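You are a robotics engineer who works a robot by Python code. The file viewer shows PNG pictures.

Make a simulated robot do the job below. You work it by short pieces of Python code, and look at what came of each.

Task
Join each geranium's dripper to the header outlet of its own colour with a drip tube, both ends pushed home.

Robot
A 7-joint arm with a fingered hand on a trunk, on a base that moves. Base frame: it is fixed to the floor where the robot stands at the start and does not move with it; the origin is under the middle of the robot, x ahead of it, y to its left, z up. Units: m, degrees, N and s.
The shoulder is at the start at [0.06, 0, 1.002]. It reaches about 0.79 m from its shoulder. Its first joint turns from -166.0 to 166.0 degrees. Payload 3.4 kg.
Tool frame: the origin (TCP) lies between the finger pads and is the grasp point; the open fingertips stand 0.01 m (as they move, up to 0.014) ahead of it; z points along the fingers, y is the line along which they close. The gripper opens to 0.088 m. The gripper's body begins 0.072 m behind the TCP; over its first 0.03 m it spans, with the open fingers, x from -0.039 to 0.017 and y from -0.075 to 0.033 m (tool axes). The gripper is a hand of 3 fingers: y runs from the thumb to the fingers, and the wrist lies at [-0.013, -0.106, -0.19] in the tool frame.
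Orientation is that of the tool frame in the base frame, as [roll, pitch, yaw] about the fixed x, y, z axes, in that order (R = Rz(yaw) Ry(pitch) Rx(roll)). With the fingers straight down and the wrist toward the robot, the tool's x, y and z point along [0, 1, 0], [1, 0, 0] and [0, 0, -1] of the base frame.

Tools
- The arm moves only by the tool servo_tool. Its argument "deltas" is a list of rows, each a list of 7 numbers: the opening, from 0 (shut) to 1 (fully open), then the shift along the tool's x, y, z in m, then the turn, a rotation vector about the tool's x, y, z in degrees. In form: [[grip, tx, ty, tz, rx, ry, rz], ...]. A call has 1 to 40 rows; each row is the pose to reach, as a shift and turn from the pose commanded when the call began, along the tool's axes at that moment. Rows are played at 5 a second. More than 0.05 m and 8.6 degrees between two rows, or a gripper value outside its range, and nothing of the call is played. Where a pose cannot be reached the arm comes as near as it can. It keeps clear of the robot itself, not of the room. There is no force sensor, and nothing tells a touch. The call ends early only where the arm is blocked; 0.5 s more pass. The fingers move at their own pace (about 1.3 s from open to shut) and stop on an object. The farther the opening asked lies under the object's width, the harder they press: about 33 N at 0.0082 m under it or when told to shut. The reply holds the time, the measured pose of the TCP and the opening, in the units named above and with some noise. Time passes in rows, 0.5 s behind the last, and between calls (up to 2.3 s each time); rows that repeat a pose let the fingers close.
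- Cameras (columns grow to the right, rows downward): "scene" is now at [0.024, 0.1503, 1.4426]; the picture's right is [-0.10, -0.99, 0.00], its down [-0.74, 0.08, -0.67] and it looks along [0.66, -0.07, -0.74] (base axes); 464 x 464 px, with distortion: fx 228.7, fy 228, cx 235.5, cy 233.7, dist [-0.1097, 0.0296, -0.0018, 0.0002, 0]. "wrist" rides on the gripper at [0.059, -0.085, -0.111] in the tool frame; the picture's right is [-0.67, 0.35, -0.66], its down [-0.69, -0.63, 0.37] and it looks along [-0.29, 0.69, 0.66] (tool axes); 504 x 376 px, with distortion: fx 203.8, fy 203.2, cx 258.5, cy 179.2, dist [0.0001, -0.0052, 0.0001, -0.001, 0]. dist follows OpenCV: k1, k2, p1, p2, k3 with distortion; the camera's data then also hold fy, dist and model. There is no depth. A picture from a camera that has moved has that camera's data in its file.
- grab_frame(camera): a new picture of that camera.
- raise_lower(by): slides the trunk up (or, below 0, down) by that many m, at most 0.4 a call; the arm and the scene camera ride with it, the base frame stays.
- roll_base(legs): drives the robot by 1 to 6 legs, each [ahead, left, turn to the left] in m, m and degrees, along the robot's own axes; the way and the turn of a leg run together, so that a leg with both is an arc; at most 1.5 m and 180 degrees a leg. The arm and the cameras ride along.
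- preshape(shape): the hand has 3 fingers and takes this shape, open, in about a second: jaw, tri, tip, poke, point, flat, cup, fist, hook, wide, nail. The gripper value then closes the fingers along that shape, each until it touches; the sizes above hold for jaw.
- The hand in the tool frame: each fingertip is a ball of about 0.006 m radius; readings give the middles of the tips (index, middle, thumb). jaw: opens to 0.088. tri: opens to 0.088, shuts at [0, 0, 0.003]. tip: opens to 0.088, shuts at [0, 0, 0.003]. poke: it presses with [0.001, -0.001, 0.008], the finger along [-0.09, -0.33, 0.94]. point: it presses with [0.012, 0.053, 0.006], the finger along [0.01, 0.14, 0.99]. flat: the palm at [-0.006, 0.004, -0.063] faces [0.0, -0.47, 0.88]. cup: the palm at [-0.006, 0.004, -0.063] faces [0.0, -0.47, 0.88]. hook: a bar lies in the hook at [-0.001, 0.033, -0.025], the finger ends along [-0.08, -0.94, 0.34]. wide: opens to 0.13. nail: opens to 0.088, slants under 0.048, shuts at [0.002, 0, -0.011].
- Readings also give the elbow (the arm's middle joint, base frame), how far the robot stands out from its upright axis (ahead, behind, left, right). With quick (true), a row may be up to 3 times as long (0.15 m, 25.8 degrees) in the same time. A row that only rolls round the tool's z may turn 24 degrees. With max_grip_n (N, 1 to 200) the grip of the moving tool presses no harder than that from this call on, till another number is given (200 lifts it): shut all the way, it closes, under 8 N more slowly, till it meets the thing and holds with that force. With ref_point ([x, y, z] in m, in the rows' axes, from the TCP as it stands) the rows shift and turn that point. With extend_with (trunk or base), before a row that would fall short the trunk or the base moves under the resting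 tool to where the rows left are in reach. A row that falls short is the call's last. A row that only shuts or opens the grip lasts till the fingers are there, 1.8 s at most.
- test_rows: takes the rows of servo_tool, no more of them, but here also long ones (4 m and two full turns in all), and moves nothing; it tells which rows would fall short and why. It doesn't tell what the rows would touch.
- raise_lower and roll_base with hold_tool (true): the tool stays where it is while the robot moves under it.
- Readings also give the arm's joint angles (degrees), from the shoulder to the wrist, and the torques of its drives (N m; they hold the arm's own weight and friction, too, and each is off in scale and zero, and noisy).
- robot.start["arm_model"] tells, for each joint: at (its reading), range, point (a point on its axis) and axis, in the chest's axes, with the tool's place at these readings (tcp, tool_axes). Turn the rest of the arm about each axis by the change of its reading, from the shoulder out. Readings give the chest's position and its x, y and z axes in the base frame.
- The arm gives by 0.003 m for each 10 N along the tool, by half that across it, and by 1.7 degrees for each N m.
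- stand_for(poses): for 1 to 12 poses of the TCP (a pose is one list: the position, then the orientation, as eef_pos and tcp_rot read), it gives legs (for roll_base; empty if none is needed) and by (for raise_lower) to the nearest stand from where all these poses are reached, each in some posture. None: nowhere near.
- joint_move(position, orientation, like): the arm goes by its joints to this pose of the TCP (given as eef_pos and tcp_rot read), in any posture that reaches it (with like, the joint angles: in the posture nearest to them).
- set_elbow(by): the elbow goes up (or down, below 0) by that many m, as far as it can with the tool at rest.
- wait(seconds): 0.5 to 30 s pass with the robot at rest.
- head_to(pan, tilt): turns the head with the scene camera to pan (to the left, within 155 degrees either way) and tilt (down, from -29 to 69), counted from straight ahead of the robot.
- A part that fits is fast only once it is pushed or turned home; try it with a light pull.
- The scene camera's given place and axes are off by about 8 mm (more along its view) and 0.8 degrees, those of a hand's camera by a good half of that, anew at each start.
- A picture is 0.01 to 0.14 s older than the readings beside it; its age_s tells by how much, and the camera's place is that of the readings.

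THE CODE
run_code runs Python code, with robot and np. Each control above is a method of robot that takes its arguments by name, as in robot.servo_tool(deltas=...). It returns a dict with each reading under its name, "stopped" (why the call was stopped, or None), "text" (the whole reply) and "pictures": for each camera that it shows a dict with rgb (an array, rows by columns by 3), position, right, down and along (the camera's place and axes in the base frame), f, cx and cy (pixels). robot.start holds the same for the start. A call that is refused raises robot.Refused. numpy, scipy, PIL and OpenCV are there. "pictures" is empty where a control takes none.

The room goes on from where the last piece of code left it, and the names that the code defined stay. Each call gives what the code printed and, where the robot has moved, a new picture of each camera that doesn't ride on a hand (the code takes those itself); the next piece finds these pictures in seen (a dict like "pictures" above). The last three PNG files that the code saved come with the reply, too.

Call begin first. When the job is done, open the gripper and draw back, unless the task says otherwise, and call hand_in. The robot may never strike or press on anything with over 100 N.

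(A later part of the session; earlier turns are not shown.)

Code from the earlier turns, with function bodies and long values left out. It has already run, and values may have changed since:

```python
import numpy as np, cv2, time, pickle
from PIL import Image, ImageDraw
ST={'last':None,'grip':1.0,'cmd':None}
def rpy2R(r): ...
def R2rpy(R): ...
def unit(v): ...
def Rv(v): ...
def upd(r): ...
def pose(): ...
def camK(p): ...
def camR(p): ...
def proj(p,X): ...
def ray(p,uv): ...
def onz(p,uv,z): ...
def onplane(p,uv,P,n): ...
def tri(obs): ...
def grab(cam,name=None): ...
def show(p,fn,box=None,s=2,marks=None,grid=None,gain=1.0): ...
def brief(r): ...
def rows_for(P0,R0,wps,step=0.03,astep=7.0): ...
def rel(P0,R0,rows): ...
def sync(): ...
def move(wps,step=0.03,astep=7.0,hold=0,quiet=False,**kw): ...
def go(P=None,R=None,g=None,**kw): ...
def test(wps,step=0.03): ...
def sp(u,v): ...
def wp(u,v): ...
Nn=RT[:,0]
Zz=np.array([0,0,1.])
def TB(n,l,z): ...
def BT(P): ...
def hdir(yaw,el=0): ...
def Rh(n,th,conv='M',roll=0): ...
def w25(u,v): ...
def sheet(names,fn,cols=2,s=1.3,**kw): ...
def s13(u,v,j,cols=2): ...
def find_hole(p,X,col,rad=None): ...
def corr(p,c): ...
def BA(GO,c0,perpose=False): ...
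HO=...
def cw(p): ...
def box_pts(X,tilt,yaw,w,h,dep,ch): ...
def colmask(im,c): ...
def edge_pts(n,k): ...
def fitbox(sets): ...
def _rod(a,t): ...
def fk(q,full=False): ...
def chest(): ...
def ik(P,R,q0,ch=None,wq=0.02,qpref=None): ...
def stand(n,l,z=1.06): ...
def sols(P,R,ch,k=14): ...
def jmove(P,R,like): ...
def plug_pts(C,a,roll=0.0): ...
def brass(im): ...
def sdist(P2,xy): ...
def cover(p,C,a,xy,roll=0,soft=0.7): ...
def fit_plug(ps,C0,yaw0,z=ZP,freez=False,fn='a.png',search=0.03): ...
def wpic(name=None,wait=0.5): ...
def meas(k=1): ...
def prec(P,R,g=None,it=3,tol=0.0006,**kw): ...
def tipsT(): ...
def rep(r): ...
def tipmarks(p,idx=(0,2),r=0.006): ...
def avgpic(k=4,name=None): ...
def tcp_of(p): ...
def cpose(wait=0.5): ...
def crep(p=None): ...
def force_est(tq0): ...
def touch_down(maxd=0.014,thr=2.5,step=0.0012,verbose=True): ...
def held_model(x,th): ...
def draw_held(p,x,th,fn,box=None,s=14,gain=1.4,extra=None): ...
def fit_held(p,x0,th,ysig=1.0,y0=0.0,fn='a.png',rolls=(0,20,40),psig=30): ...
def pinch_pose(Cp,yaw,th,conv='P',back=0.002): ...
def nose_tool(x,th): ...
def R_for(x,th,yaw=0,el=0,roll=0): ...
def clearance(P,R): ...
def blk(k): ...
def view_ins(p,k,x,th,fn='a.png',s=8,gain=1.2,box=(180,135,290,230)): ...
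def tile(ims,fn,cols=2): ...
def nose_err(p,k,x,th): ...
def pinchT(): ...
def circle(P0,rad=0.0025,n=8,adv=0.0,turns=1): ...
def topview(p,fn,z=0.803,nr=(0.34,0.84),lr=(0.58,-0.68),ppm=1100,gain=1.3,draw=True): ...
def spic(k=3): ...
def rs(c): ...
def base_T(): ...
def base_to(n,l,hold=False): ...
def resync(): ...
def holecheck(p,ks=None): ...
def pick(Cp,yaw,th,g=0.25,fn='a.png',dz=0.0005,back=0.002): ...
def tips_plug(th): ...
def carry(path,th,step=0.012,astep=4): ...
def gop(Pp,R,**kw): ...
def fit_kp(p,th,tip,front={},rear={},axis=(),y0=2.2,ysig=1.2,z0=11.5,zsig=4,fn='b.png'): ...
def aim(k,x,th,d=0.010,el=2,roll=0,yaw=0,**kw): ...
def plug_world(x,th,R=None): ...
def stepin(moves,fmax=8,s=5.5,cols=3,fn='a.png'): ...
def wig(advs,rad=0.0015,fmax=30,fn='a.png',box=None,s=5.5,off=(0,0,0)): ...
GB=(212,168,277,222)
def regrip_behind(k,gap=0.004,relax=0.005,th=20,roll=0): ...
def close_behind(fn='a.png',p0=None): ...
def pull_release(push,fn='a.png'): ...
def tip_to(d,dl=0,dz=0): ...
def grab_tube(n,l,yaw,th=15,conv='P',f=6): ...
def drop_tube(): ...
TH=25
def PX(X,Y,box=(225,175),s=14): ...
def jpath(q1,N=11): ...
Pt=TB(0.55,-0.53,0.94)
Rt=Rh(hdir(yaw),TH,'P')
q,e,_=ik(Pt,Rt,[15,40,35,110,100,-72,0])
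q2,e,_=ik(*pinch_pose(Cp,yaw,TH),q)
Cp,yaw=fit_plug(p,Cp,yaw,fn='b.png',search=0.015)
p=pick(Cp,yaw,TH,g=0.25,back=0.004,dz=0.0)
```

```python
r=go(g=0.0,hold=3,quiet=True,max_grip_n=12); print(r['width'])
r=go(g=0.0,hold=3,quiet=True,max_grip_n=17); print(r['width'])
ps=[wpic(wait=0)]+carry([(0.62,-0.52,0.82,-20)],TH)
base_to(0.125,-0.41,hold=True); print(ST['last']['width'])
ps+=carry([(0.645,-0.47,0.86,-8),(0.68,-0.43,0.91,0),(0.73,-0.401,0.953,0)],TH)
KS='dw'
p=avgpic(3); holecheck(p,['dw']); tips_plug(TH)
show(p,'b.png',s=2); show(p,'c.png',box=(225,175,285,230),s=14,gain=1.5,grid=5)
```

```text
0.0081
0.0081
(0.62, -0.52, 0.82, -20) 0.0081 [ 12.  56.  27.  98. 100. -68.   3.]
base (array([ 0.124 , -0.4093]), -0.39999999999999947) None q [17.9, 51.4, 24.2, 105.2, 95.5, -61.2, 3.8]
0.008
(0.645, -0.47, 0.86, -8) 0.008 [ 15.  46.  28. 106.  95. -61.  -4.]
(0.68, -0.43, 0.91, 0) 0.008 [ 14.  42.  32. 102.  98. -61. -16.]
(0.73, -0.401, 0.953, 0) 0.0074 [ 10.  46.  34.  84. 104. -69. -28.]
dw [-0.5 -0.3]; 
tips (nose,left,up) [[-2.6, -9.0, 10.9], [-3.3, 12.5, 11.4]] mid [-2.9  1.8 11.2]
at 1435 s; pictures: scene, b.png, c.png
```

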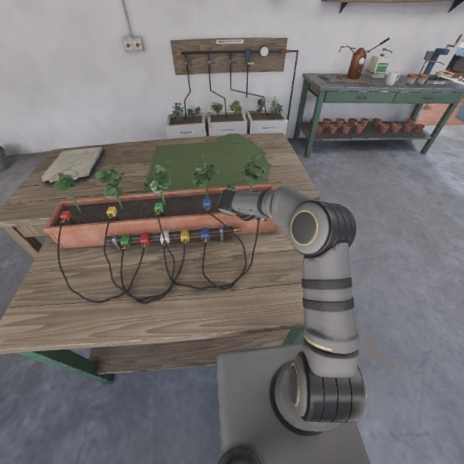

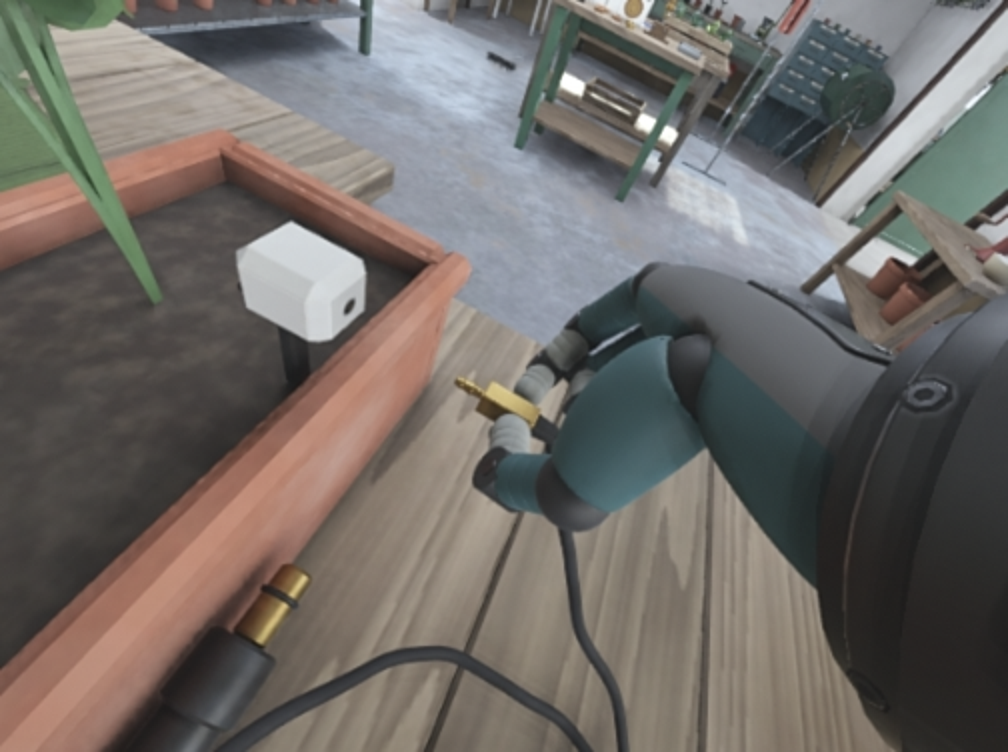

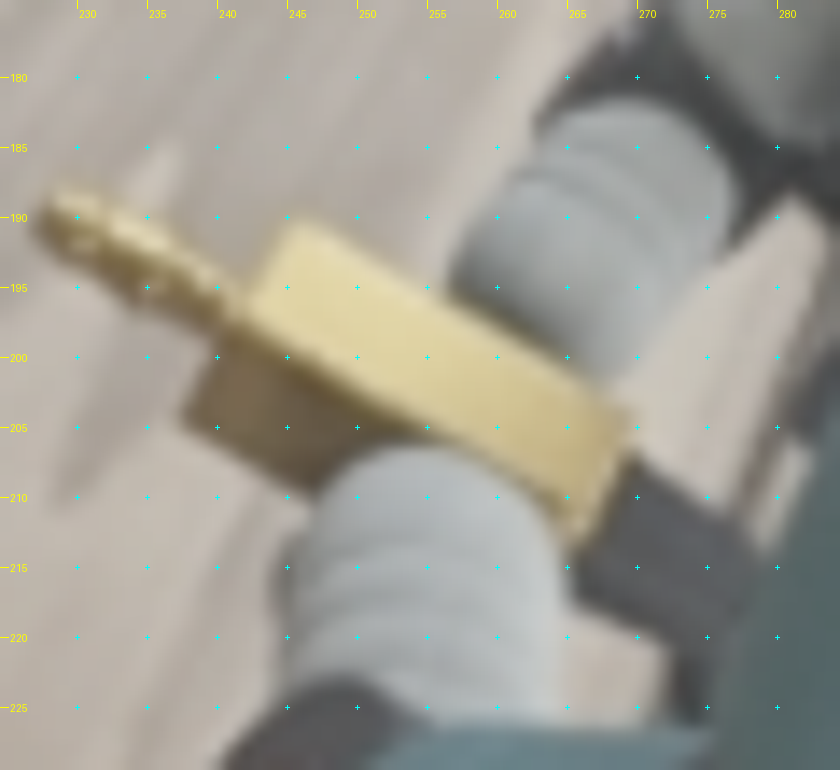

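```python
x=fit_kp(p,TH,tip=PX(40,205),front={0:PX(300,214),1:PX(243,315),2:PX(190,410),3:PX(178,420)},rear={0:PX(637,412),1:PX(588,530)},y0=1.8,z0=11.2,zsig=2,fn='b.png')
plug_world(x,TH)
p=aim(KS,x,TH,el=max(3,x[4]-6),d=0.007); plug_world(x,TH); tips_plug(TH); print(ST['last']['width'])
```

```text
held [  2.3   1.9   9.9   2.2   6.6 -64.8] sd [0.2 0.7 1.  1.9 2.2 3.1] cost 4.4
plug yaw, pitch [2.2 6.6] cmd nose err [-42.8   2.5  -4.4]
{'cam': [0.798, -0.314, 1.084], 'wrist': [0.706, -0.294, 1.131], 'body': [0.769, -0.382, 1.044]}
cmd [ 765.  -402.6  958.9] cam-cmd [-0.3  1.  -1.2] [0.04 0.21 0.05] read-cmd [ 1.1  0.5 -0.8] w 0.0071 tq [0.52, -16.3, 3.27, -5.77, -0.63, -0.1, 0.03]
nose err [-7.3  1.  -1.3] [5.5, 55.9, 33.9, 64.5, 106.7, -75.9, -39.4]
plug yaw, pitch [-0.  3.] cmd nose err [-7.  0.  0.]
tips (nose,left,up) [[-1.8, -8.9, 10.0], [-2.6, 10.8, 13.2]] mid [-2.2  1.  11.6]
0.0071
at 1438 s; pictures: scene, b.png, a.png
```

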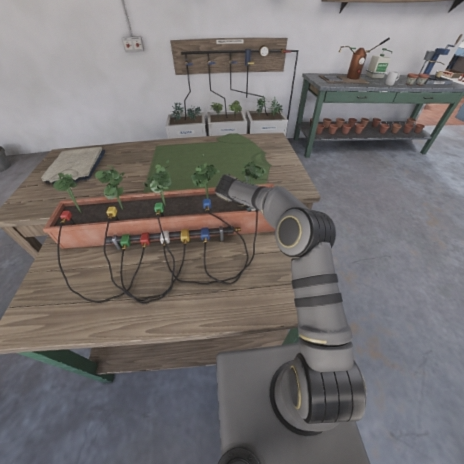

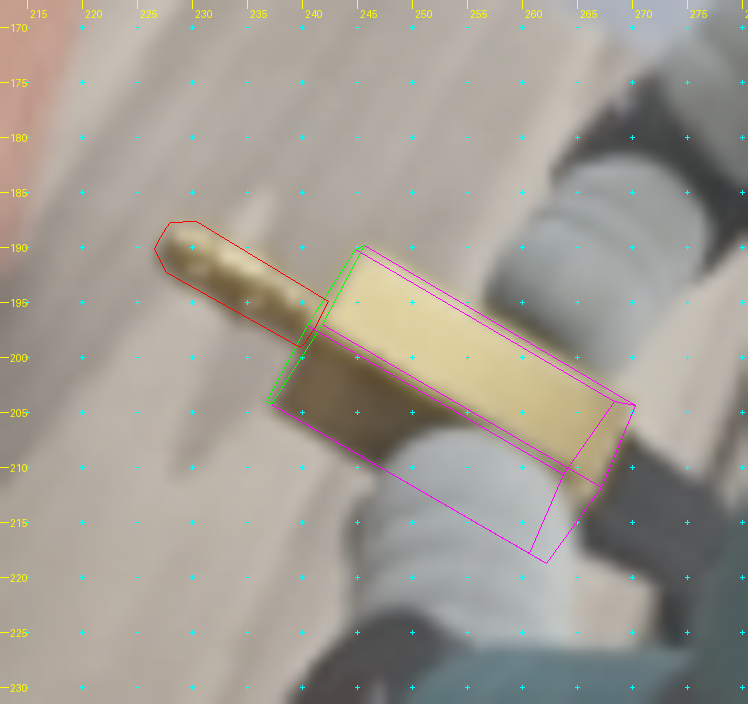

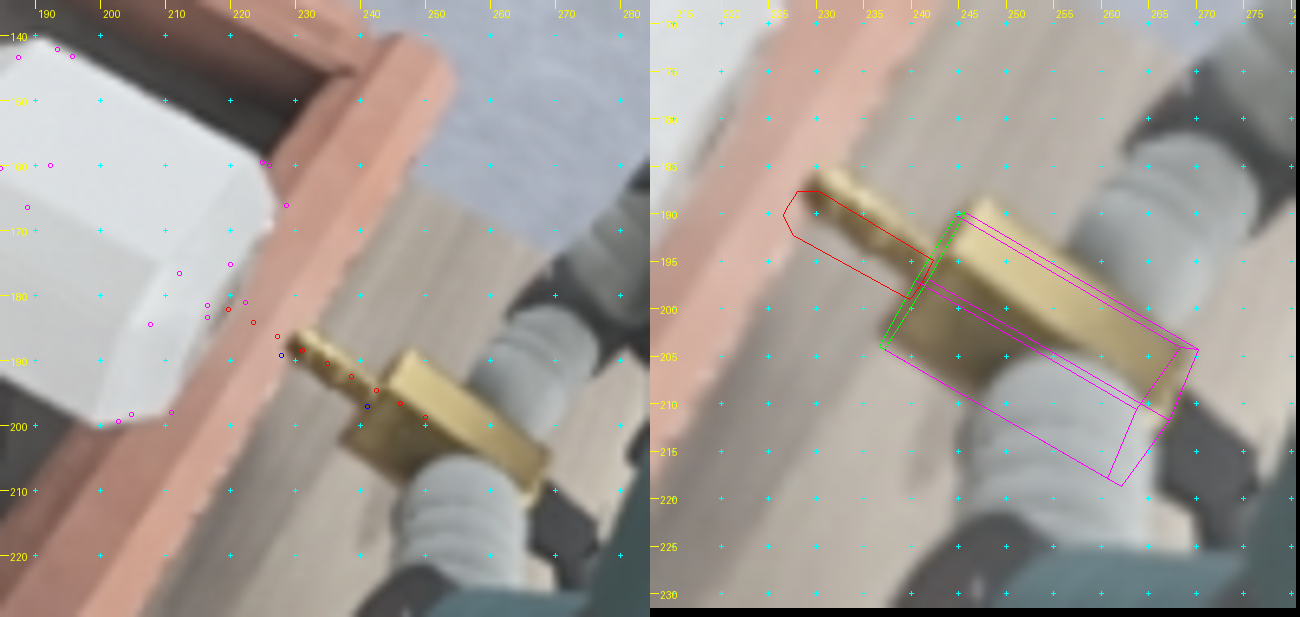

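```python
p=avgpic(3); tips_plug(TH); show(p,'c.png',box=(225,175,285,230),s=14,gain=1.4,grid=5)
```

```text
tips (nose,left,up) [[-1.8, -8.9, 10.0], [-2.6, 10.8, 13.2]] mid [-2.2  1.  11.6]
at 1438 s; pictures: c.png
```

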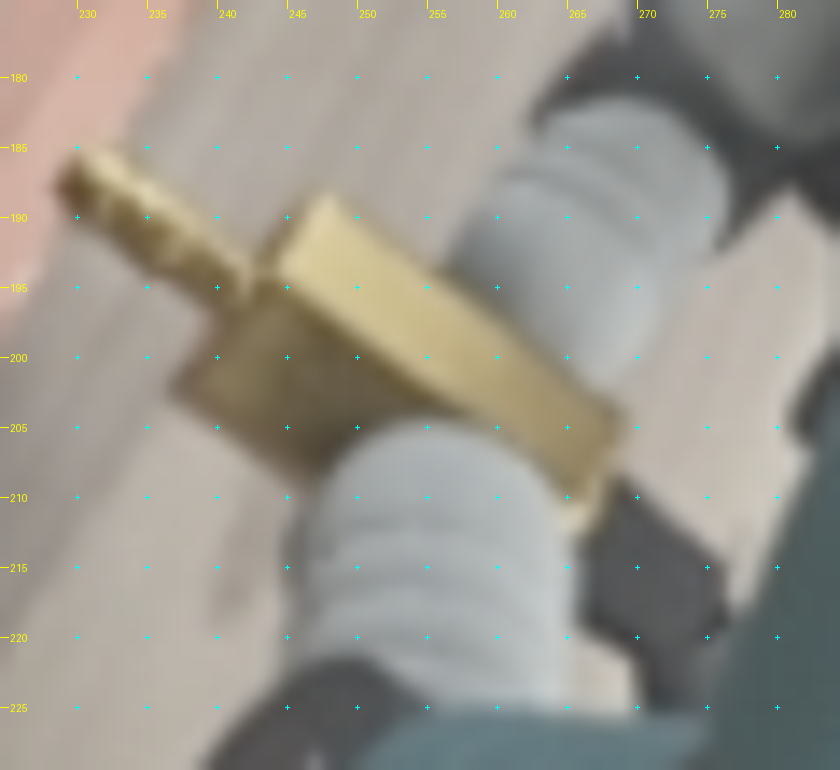

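```python
x=fit_kp(p,TH,tip=PX(64,165),front={0:PX(328,186),1:PX(272,270),2:PX(195,378),3:PX(170,388)},rear={0:PX(625,412),1:PX(596,503)},y0=1.2,z0=11.2,zsig=2,fn='b.png')
plug_world(x,TH)
tip_to(4); upd(robot.wait(seconds=0.5)); p=avgpic(3); print(nose_err(p,KS,x,TH)); ST['tq0']=ST['last']['joint torques']
view_ins(p,KS,x,TH,'c.png',s=11,box=(200,152,275,220),gain=1.0)
```

```text
held [  2.8   0.8   9.3   1.3  13.5 -54.3] sd [0.2 0.7 0.9 2.  2.3 3.3] cost 2.4
plug yaw, pitch [-0.9  9.9] cmd nose err [-6.8 -1.4  1.9]
[-4.7  1.5 -1. ]
at 1439 s; pictures: scene, b.png, c.png
```

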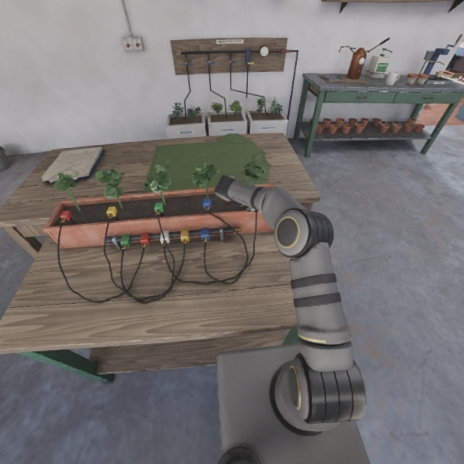

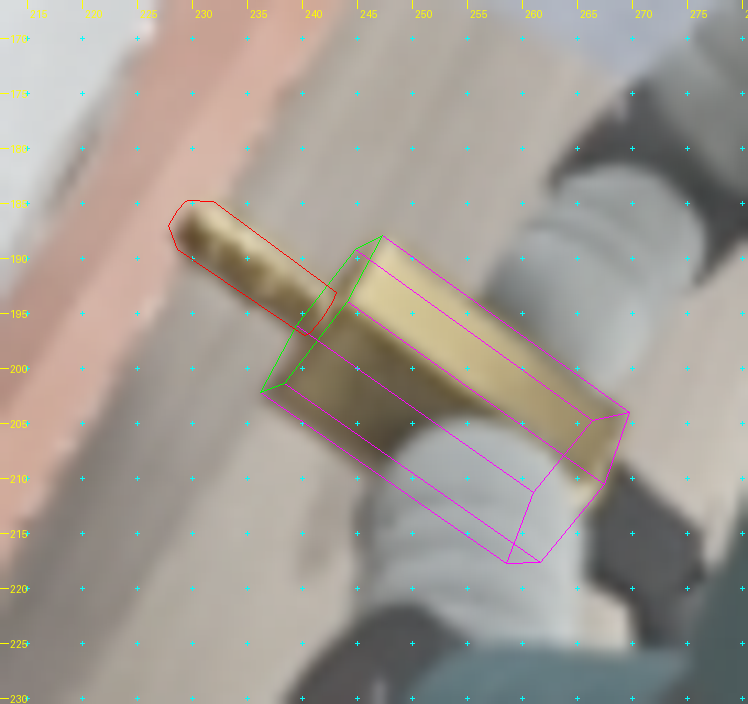

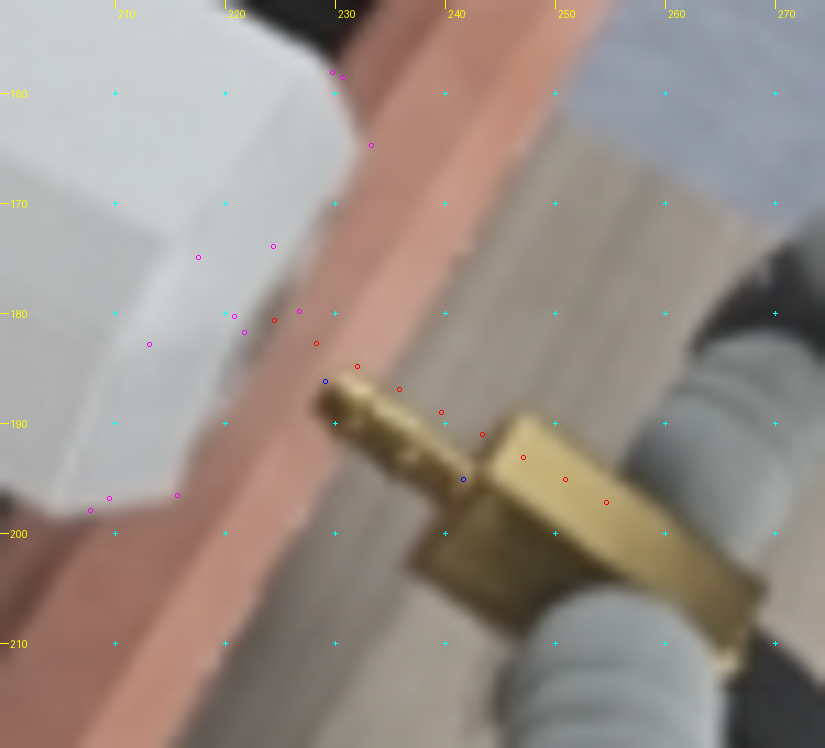

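```python
p=stepin([(1.5,-1.1,0.9),(2,0,0),(1.5,0,0),(1.5,0,0),(1.5,0,0.3),(1.5,0,0.4)],fmax=3)
```

```text
(1.5, -1.1, 0.9) nose [-0.9 -0.7  0.1] F [-0.4 -0.   0.5] w 0.006
(2, 0, 0) nose [-1.3 -0.2  0. ] F [ 0.   0.1 -0.1] w 0.006
(1.5, 0, 0) nose [ 0.8 -0.1 -0.3] F [-0.8  0.  -0.2] w 0.006
(1.5, 0, 0) nose [ 1.  -0.3 -0.4] F [-0.1  0.6 -0.3] w 0.006
(1.5, 0, 0.3) nose [ 4.3 -1.3 -0.2] F [-2.   0.  -1.3] w 0.0056
(1.5, 0, 0.4) nose [ 4.2 -1.   0.4] F [-2.9  1.2 -0.3] w 0.0053
at 1447 s; pictures: scene, a.png
```

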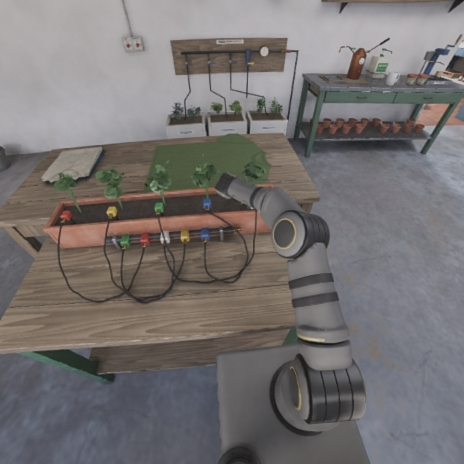

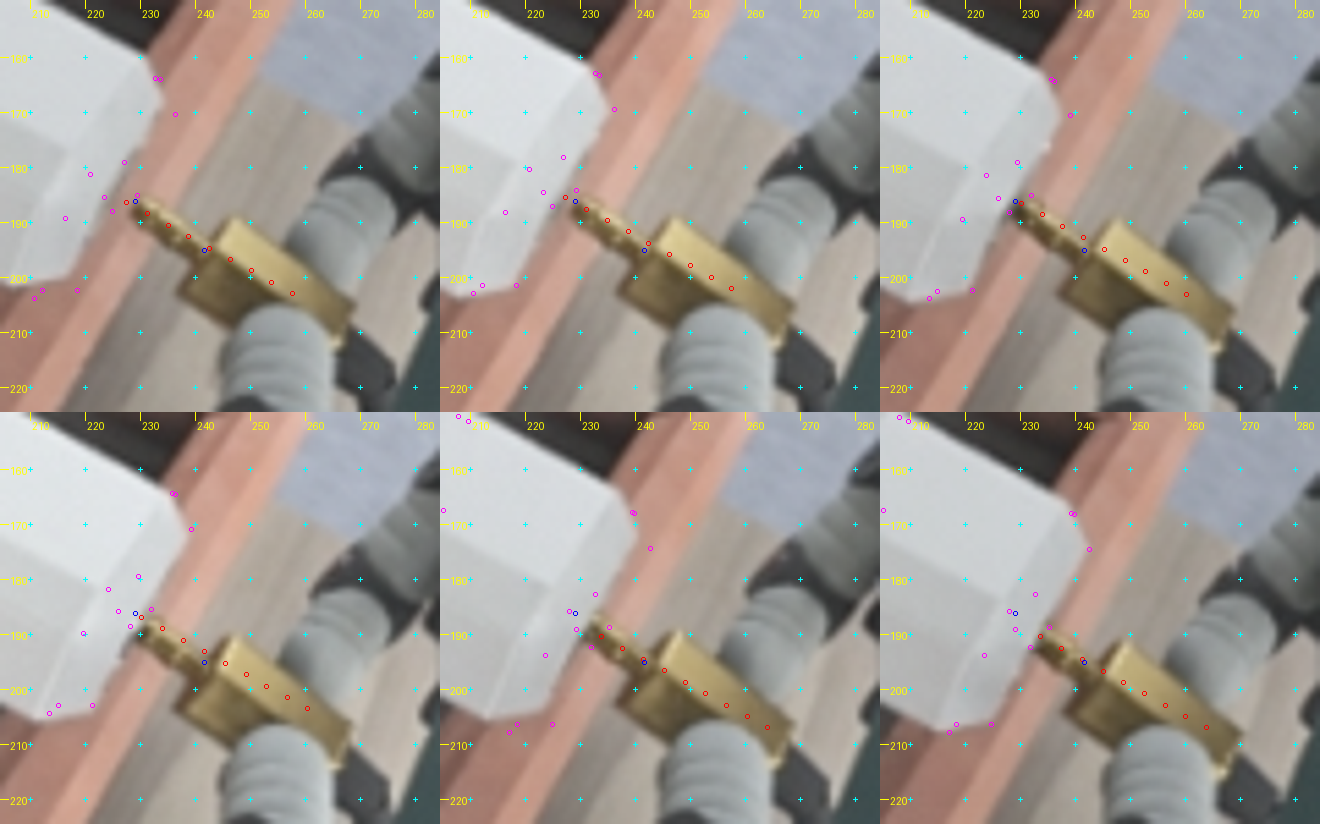

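```python
p=stepin([(0.6,0.6,1.4),(1.0,0.4,1.0),(2,0,0.3),(2,0,0),(1.5,0,0)],fmax=8,fn='b.png')
p=wig([0.001,0.0012],rad=0.0015,fmax=11,box=GB,s=6.5)
```

```text
(0.6, 0.6, 1.4) nose [ 4.6 -0.7  2.2] F [-4.4  0.6 -1.7] w 0.0049
(1.0, 0.4, 1.0) nose [5.2 0.2 3.5] F [-5.8  0.4 -2.8] w 0.0048
(2, 0, 0.3) nose [6.6 0.7 2. ] F [-8.4  1.2 -2. ] w 0.0048
F [-7.4  1.5 -2.3] w 0.0055
F [-9.7  1.6 -2.7] w 0.0055
at 1455 s; pictures: scene, b.png, a.png
```

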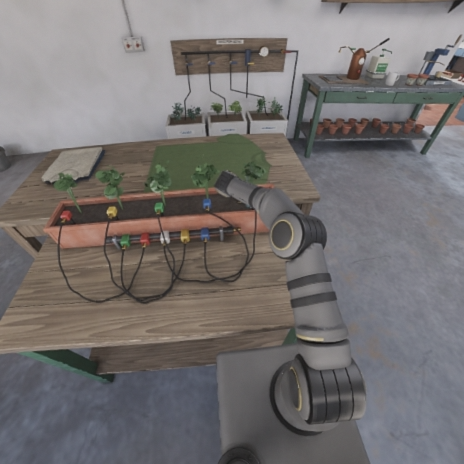

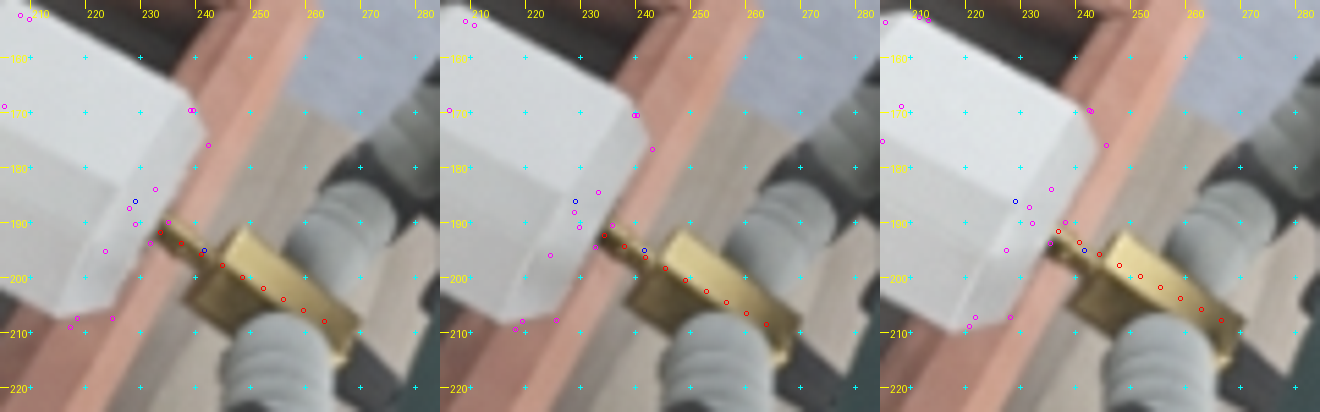

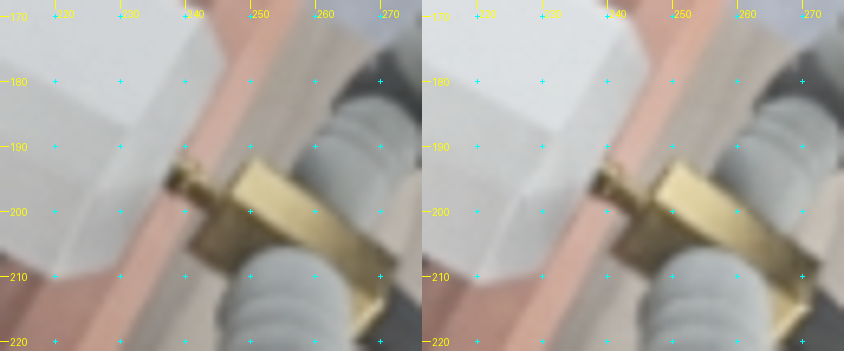

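```python
p=wig([0.001,0.001],rad=0.0018,fmax=11.5,box=GB,s=6.5,off=(0,0.0008,0.0006))
```

```text
F [-9.7 -0.2 -3. ] w 0.0049
F [-10.   -0.1  -2.7] w 0.0049
at 1461 s; pictures: scene, a.png
```

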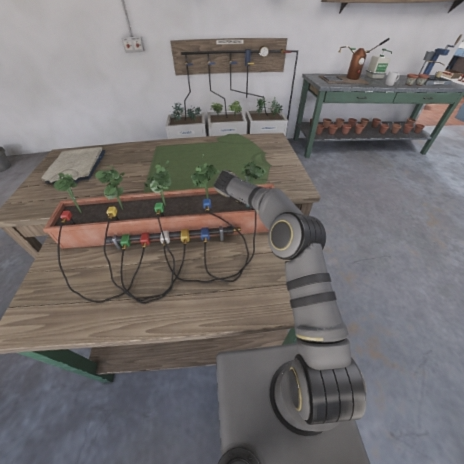

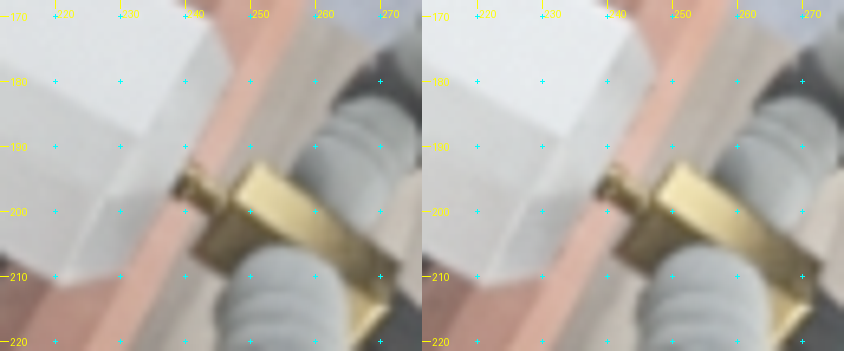

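```python
p=wig([0.0015],rad=0.002,fmax=13,box=GB,s=6.5,fn='b.png')
F=force_est(ST['tq0'])
p=regrip_behind(KS,gap=0.0045,relax=min(0.005,-F[0]/3200)); show(p,'c.png',box=GB,s=11,gain=1.2,grid=10); print(ST['last']['joint angles'])
```

```text
F [-13.    0.3  -3.2] w 0.0054
relaxed [ 0.4 -1.  -3. ]
[ 0.7635 -0.4021  0.9691]
[6.3, 55.6, 34.4, 65.2, 106.6, -75.1, -41.5]
at 1471 s; pictures: scene, b.png, c.png
```

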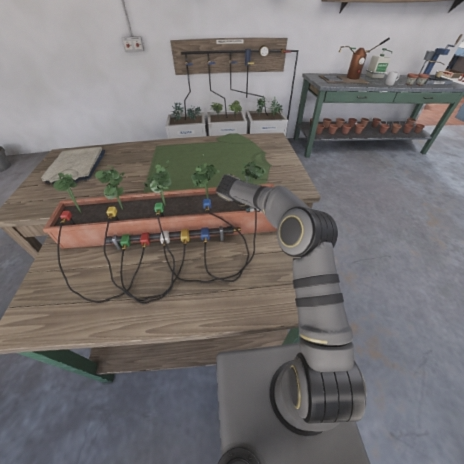

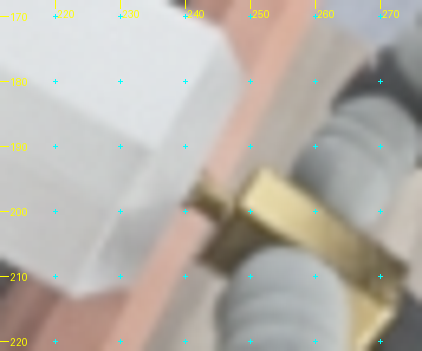

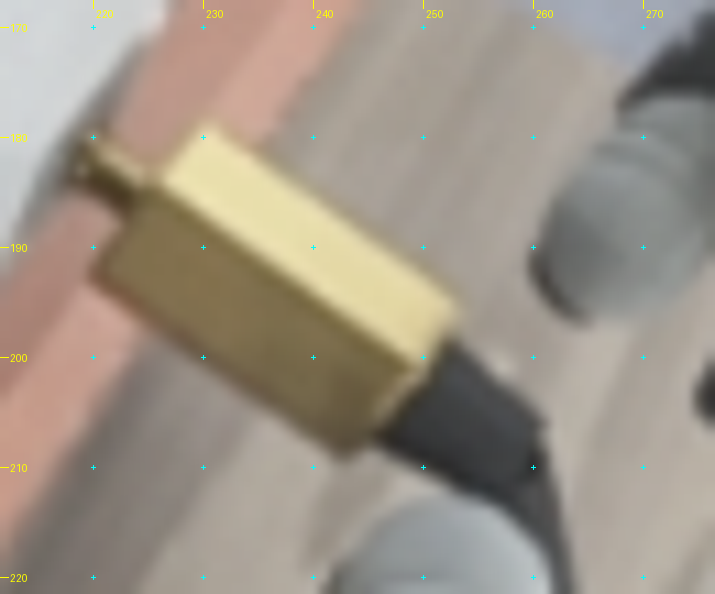

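```python
go(ST['cmd'][0]+TB(0.0007,0.0005,0.0),quiet=True); ST['tq0']=ST['last']['joint torques']
close_behind(fn='b.png',p0=wpic(wait=0))
p=wig([0.002,0.003,0.002],rad=0.0028,fmax=20,box=GB,s=6.5)
```

```text
[-0.9 -0.3 -0.6] 0.0025
[-13.6  -1.2  -3.8] 0.0024
F [-12.8  -1.9  -2.3] w 0.0026
F [-16.3  -1.3  -3.1] w 0.0029
F [-20.3  -1.3  -1.5] w 0.0029
at 1488 s; pictures: scene, b.png, a.png
```

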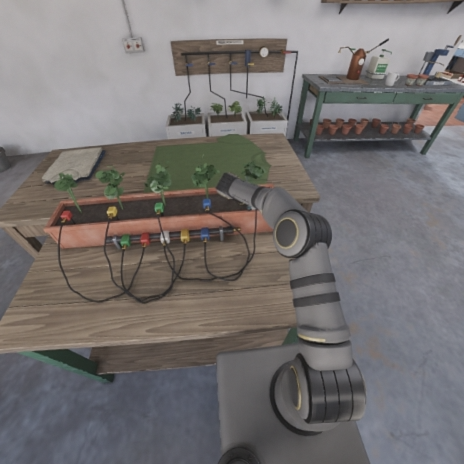

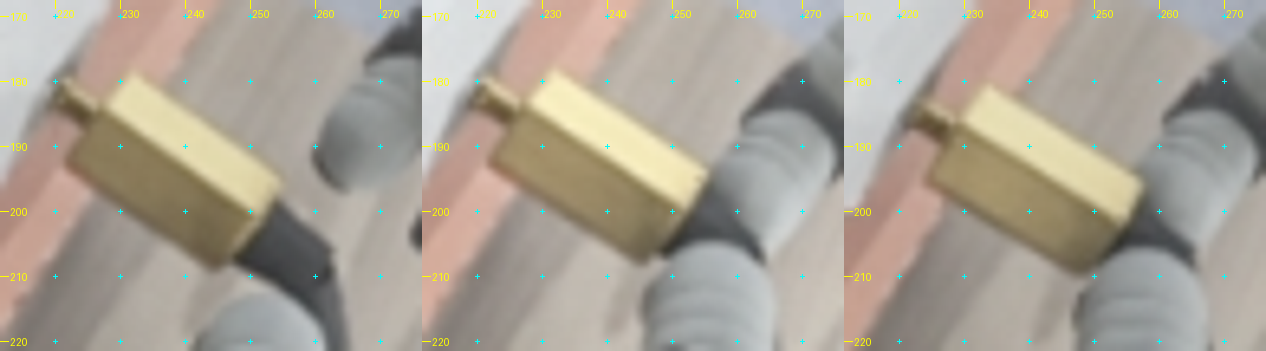

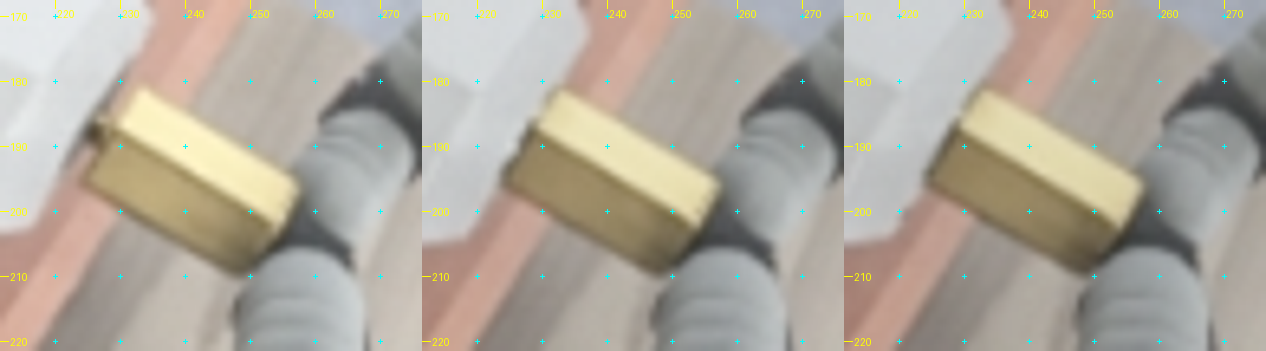

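```python
p=wig([0.001],rad=0.0016,fmax=22,box=GB,s=6.5,fn='b.png')
p=pull_release(0)
```

```text
F [-27.5  -1.5  -2.7] w 0.0032
neutral [ 1.  -1.4  2.5]
pull [ 8.2 -0.7  1.7]
at 1496 s; pictures: scene, b.png, a.png
```

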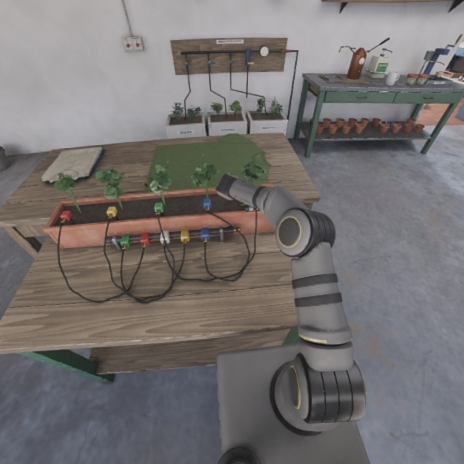

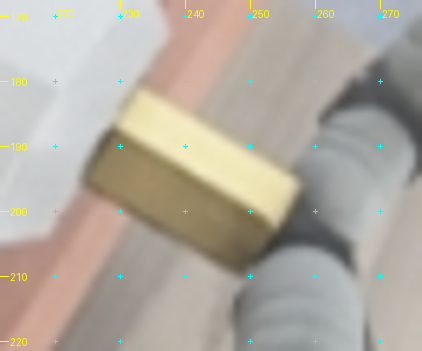

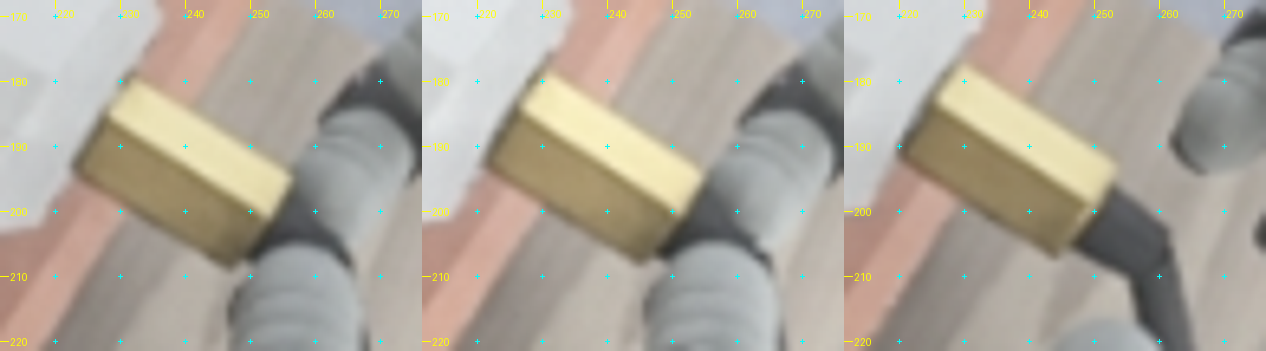

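```python
go(ST['cmd'][0]+Zz*0.03-Nn*0.008,step=0.006,quiet=True)
INS={}
def crop(p,k,half=0.032,S=330):
    c=HO[k]-Nn*0.006; u,v=proj(p,c)[0]; sc=p['f']/((c-p['position'])@p['along']); h=int(half*sc)
    I=Image.fromarray(p['rgb']).crop((int(u)-h,int(v)-h,int(u)+h,int(v)+h)).resize((S,S),Image.BICUBIC)
    I=Image.fromarray(np.clip(255*(np.array(I)/255.)**(1/1.25),0,255).astype(np.uint8)); ImageDraw.Draw(I).text((4,4),k,fill=(255,0,255)); return I
def look(n,l,z,ks):
    r=go(TB(n,l,z),Rh(Nn,20,'P'),0.3,step=0.012,quiet=True); upd(robot.wait(seconds=0.5)); p=avgpic(4)
    for k in ks: INS[k]=crop(p,k)
    print(ks,np.round(BT(p['position']),3),np.round(r['joint angles'])); return p
look(0.772,-0.401,1.005,['dw'])
go(TB(0.72,-0.401,1.025),step=0.012,quiet=True); base_to(0.125,-0.22)
look(0.772,-0.221,1.005,['db']); p=look(0.728,-0.19,1.0,['hb']); look(0.728,-0.12,1.0,['hy'])
tile([INS[k] for k in ['dw','db','hb','hy']],'a.png',cols=4); show(p,'b.png',s=2)
```

```text
['dw'] [ 0.787 -0.312  1.13 ] [  6.  54.  36.  59. 108. -80. -48.]
base (array([ 0.1262, -0.2222]), 0.20000000000000107) None q [11.7, 40.5, 38.7, 79.1, 111.8, -77.6, -41.4]
['db'] [ 0.787 -0.132  1.13 ] [  7.  53.  36.  60. 109. -79. -48.]
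['hb'] [ 0.744 -0.102  1.125] [  8.  45.  38.  76. 110. -78. -39.]
['hy'] [ 0.743 -0.032  1.125] [ -2.  51.  38.  66. 110. -86. -37.]
at 1510 s; pictures: scene, a.png, b.png
```

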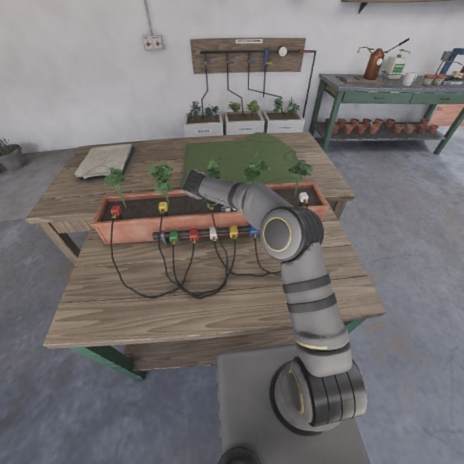

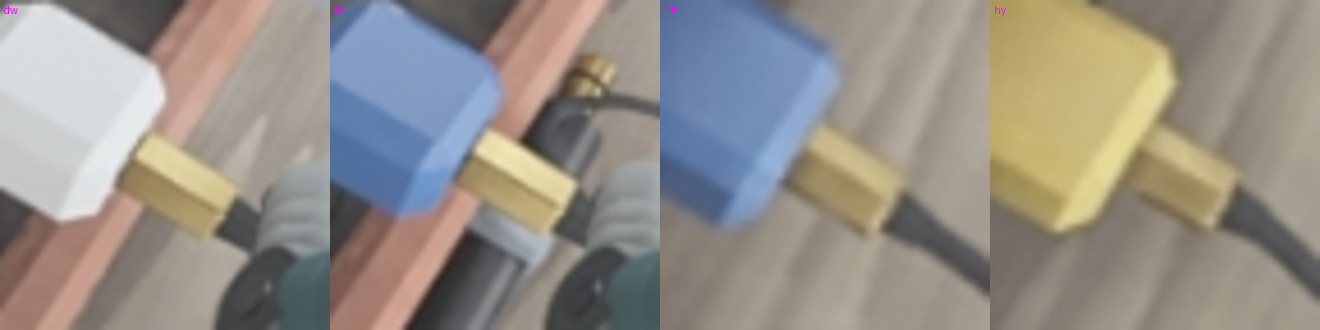

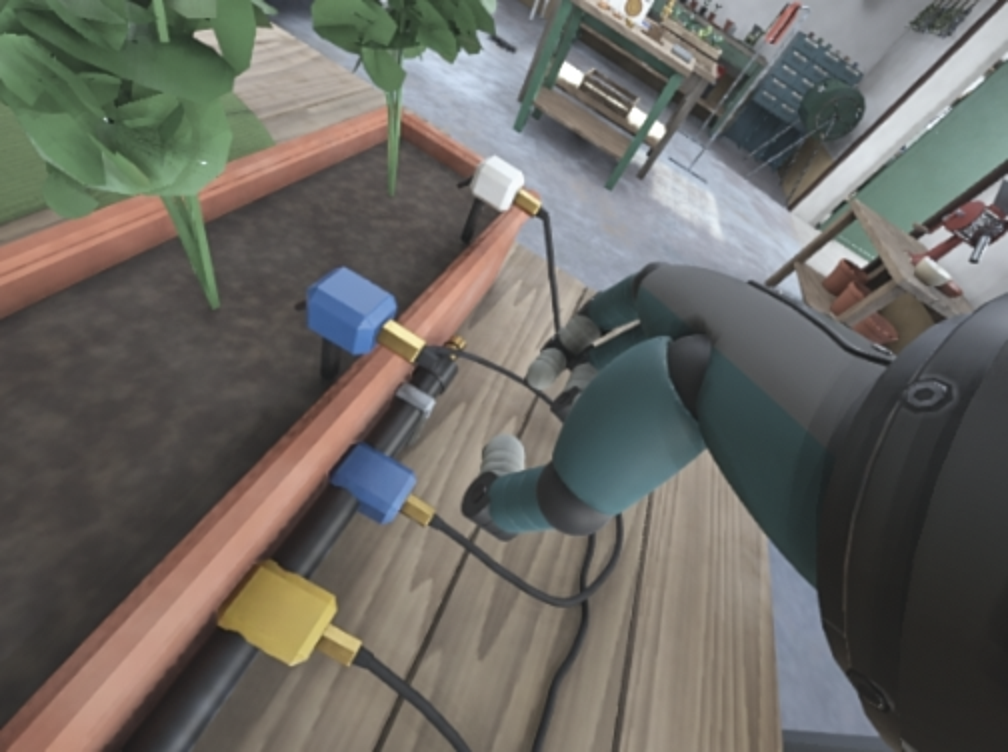

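```python
go(TB(0.70,-0.19,1.03),step=0.012,quiet=True); base_to(0.125,-0.03)
look(0.772,-0.041,1.005,['dg']); look(0.728,-0.02,1.005,['hw']); look(0.728,0.04,1.005,['hr'])
go(TB(0.70,0.0,1.03),step=0.012,quiet=True); base_to(0.125,0.15)
look(0.772,0.139,1.005,['dy']); look(0.728,0.10,1.005,['hg'])
go(TB(0.70,0.15,1.03),step=0.012,quiet=True); base_to(0.125,0.32)
p=look(0.772,0.319,1.005,['dr'])
tile([INS[k] for k in ['dg','dy','dr','hw','hr','hg']],'a.png',cols=3)
```

```text
base (array([ 0.1222, -0.0242]), -0.09999999999999964) None q [11.0, 37.2, 39.7, 83.4, 113.7, -79.0, -38.4]
['dg'] [0.786 0.047 1.129] [  9.  52.  35.  62. 109. -77. -49.]
['hw'] [0.742 0.066 1.13 ] [ 11.  43.  37.  78. 111. -76. -40.]
['hr'] [0.743 0.128 1.13 ] [  3.  48.  38.  71. 111. -82. -38.]
base (array([0.1286, 0.1482]), 0.20000000000000107) None q [11.3, 36.7, 39.5, 83.9, 113.8, -78.4, -38.8]
['dy'] [0.787 0.227 1.13 ] [  8.  52.  35.  62. 109. -78. -49.]
['hg'] [0.744 0.189 1.132] [ 18.  40.  36.  82. 111. -70. -44.]
base (array([0.1232, 0.3251]), 0.0) None q [15.0, 34.5, 39.2, 87.0, 114.1, -75.3, -40.1]
['dr'] [0.788 0.408 1.131] [  7.  53.  35.  60. 109. -78. -49.]
at 1535 s; pictures: scene, a.png
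```

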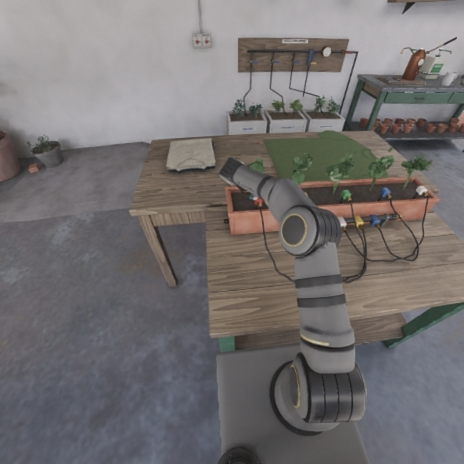

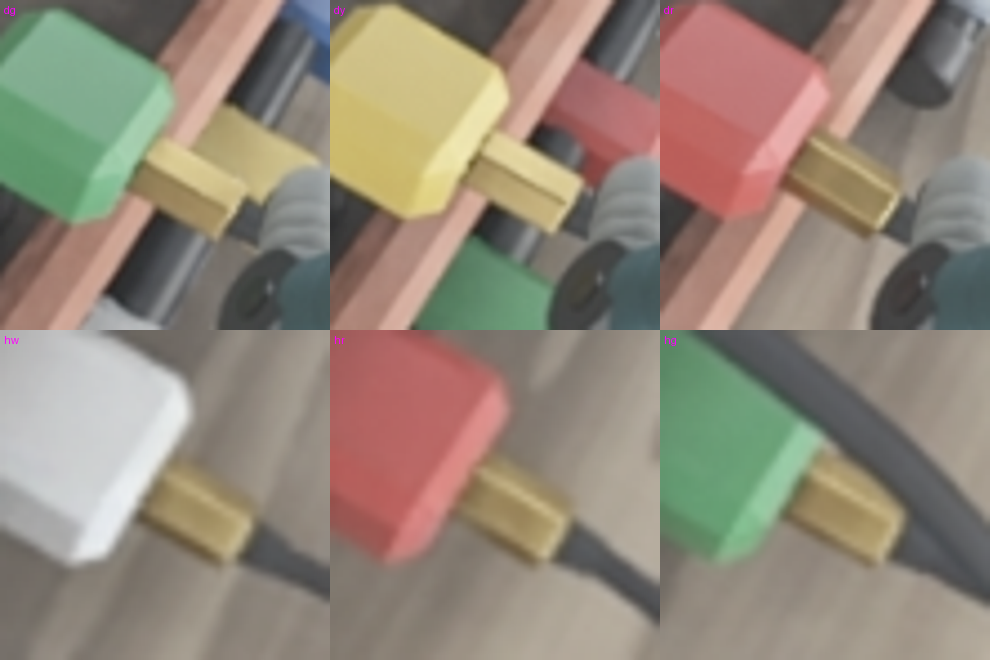

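```python
go(TB(0.62,0.30,1.05),step=0.015,quiet=True)
base_to(-0.05,0.30)
go(g=1.0,hold=3,quiet=True,max_grip_n=200)
base_to(-0.05,-0.2)
r=go(TB(0.36,-0.52,1.06),Rh(hdir(-35),20,'P'),1.0,step=0.02)
upd(robot.wait(seconds=5))
ps_=spic(4); show(ps_,'a.png',box=(40,110,400,340),s=3.5,gain=1.15); topview(ps_,'b.png',nr=(0.36,0.95),lr=(0.55,-0.62),ppm=1100)
```

```text
base (array([-0.0465,  0.2975]), -0.1999999999999993) None q [25.4, 14.6, 42.6, 108.5, 123.0, -67.1, -40.5]
base (array([-0.0458, -0.202 ]), 0.10000000000000142) None q [25.4, 14.6, 42.6, 108.5, 123.0, -67.1, -40.5]
t 1554.6 P [ 0.4316 -0.4628  1.0605] rpy [-179.7, -19.8, -26.9] err mm [1.1 0.5 0.5] deg [0.3 0.1 0. ] w 0.0752 q [47.2, 16.1, 21.7, 101.3, 127.0, -62.6, -49.6]
at 1562 s; pictures: scene, a.png, b.png
```

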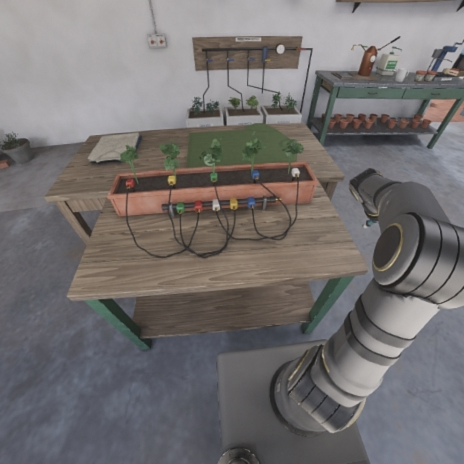

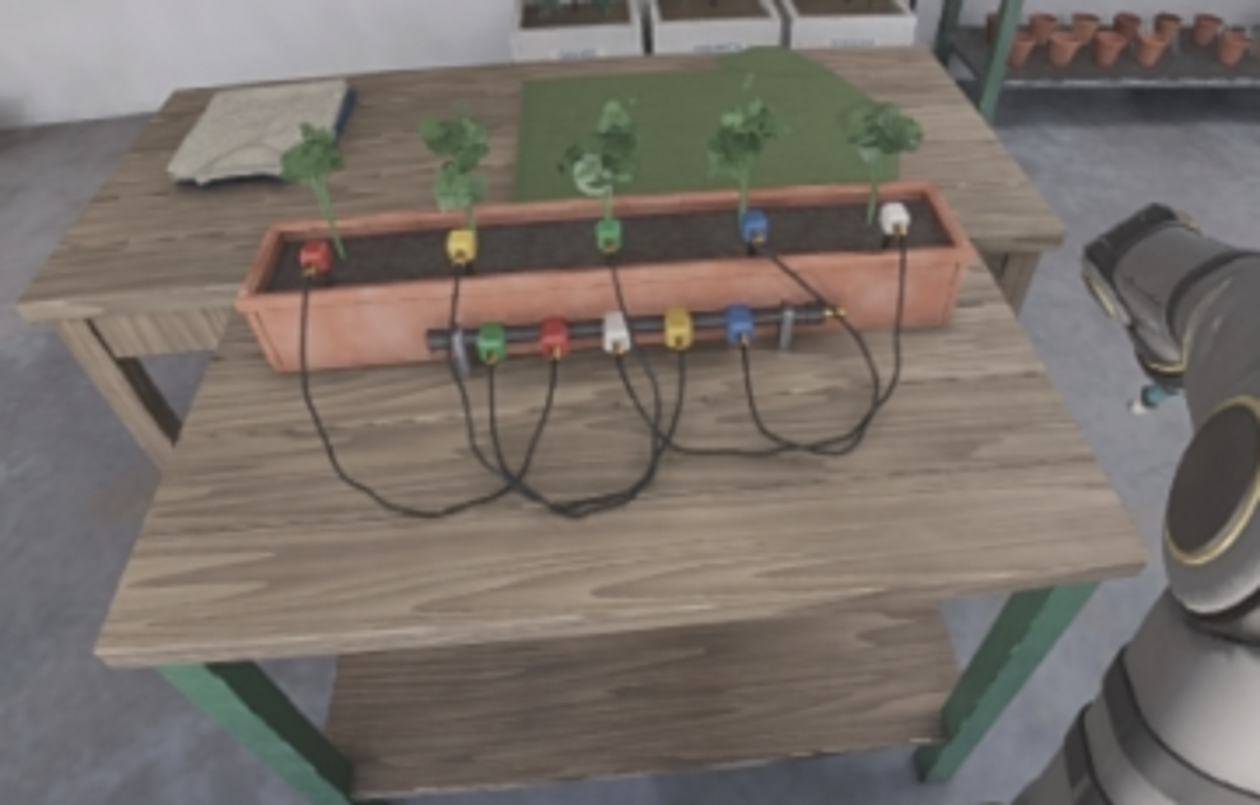

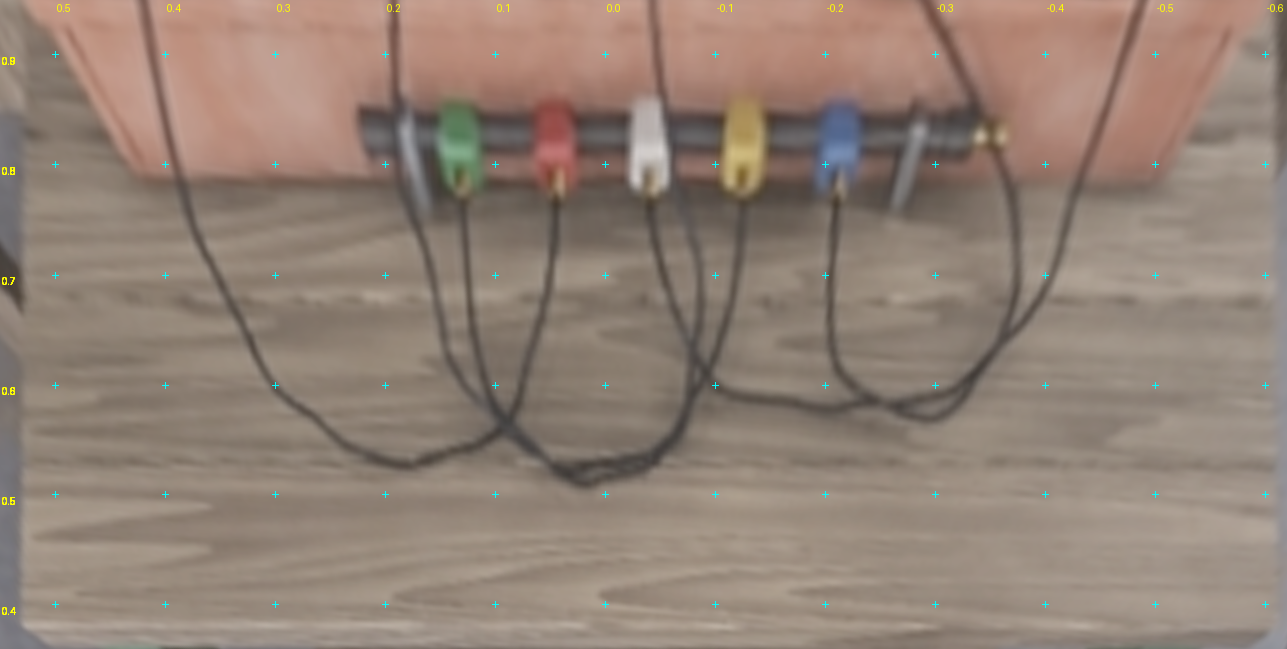

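Request:
hand_in()

```text
Handed in.
```

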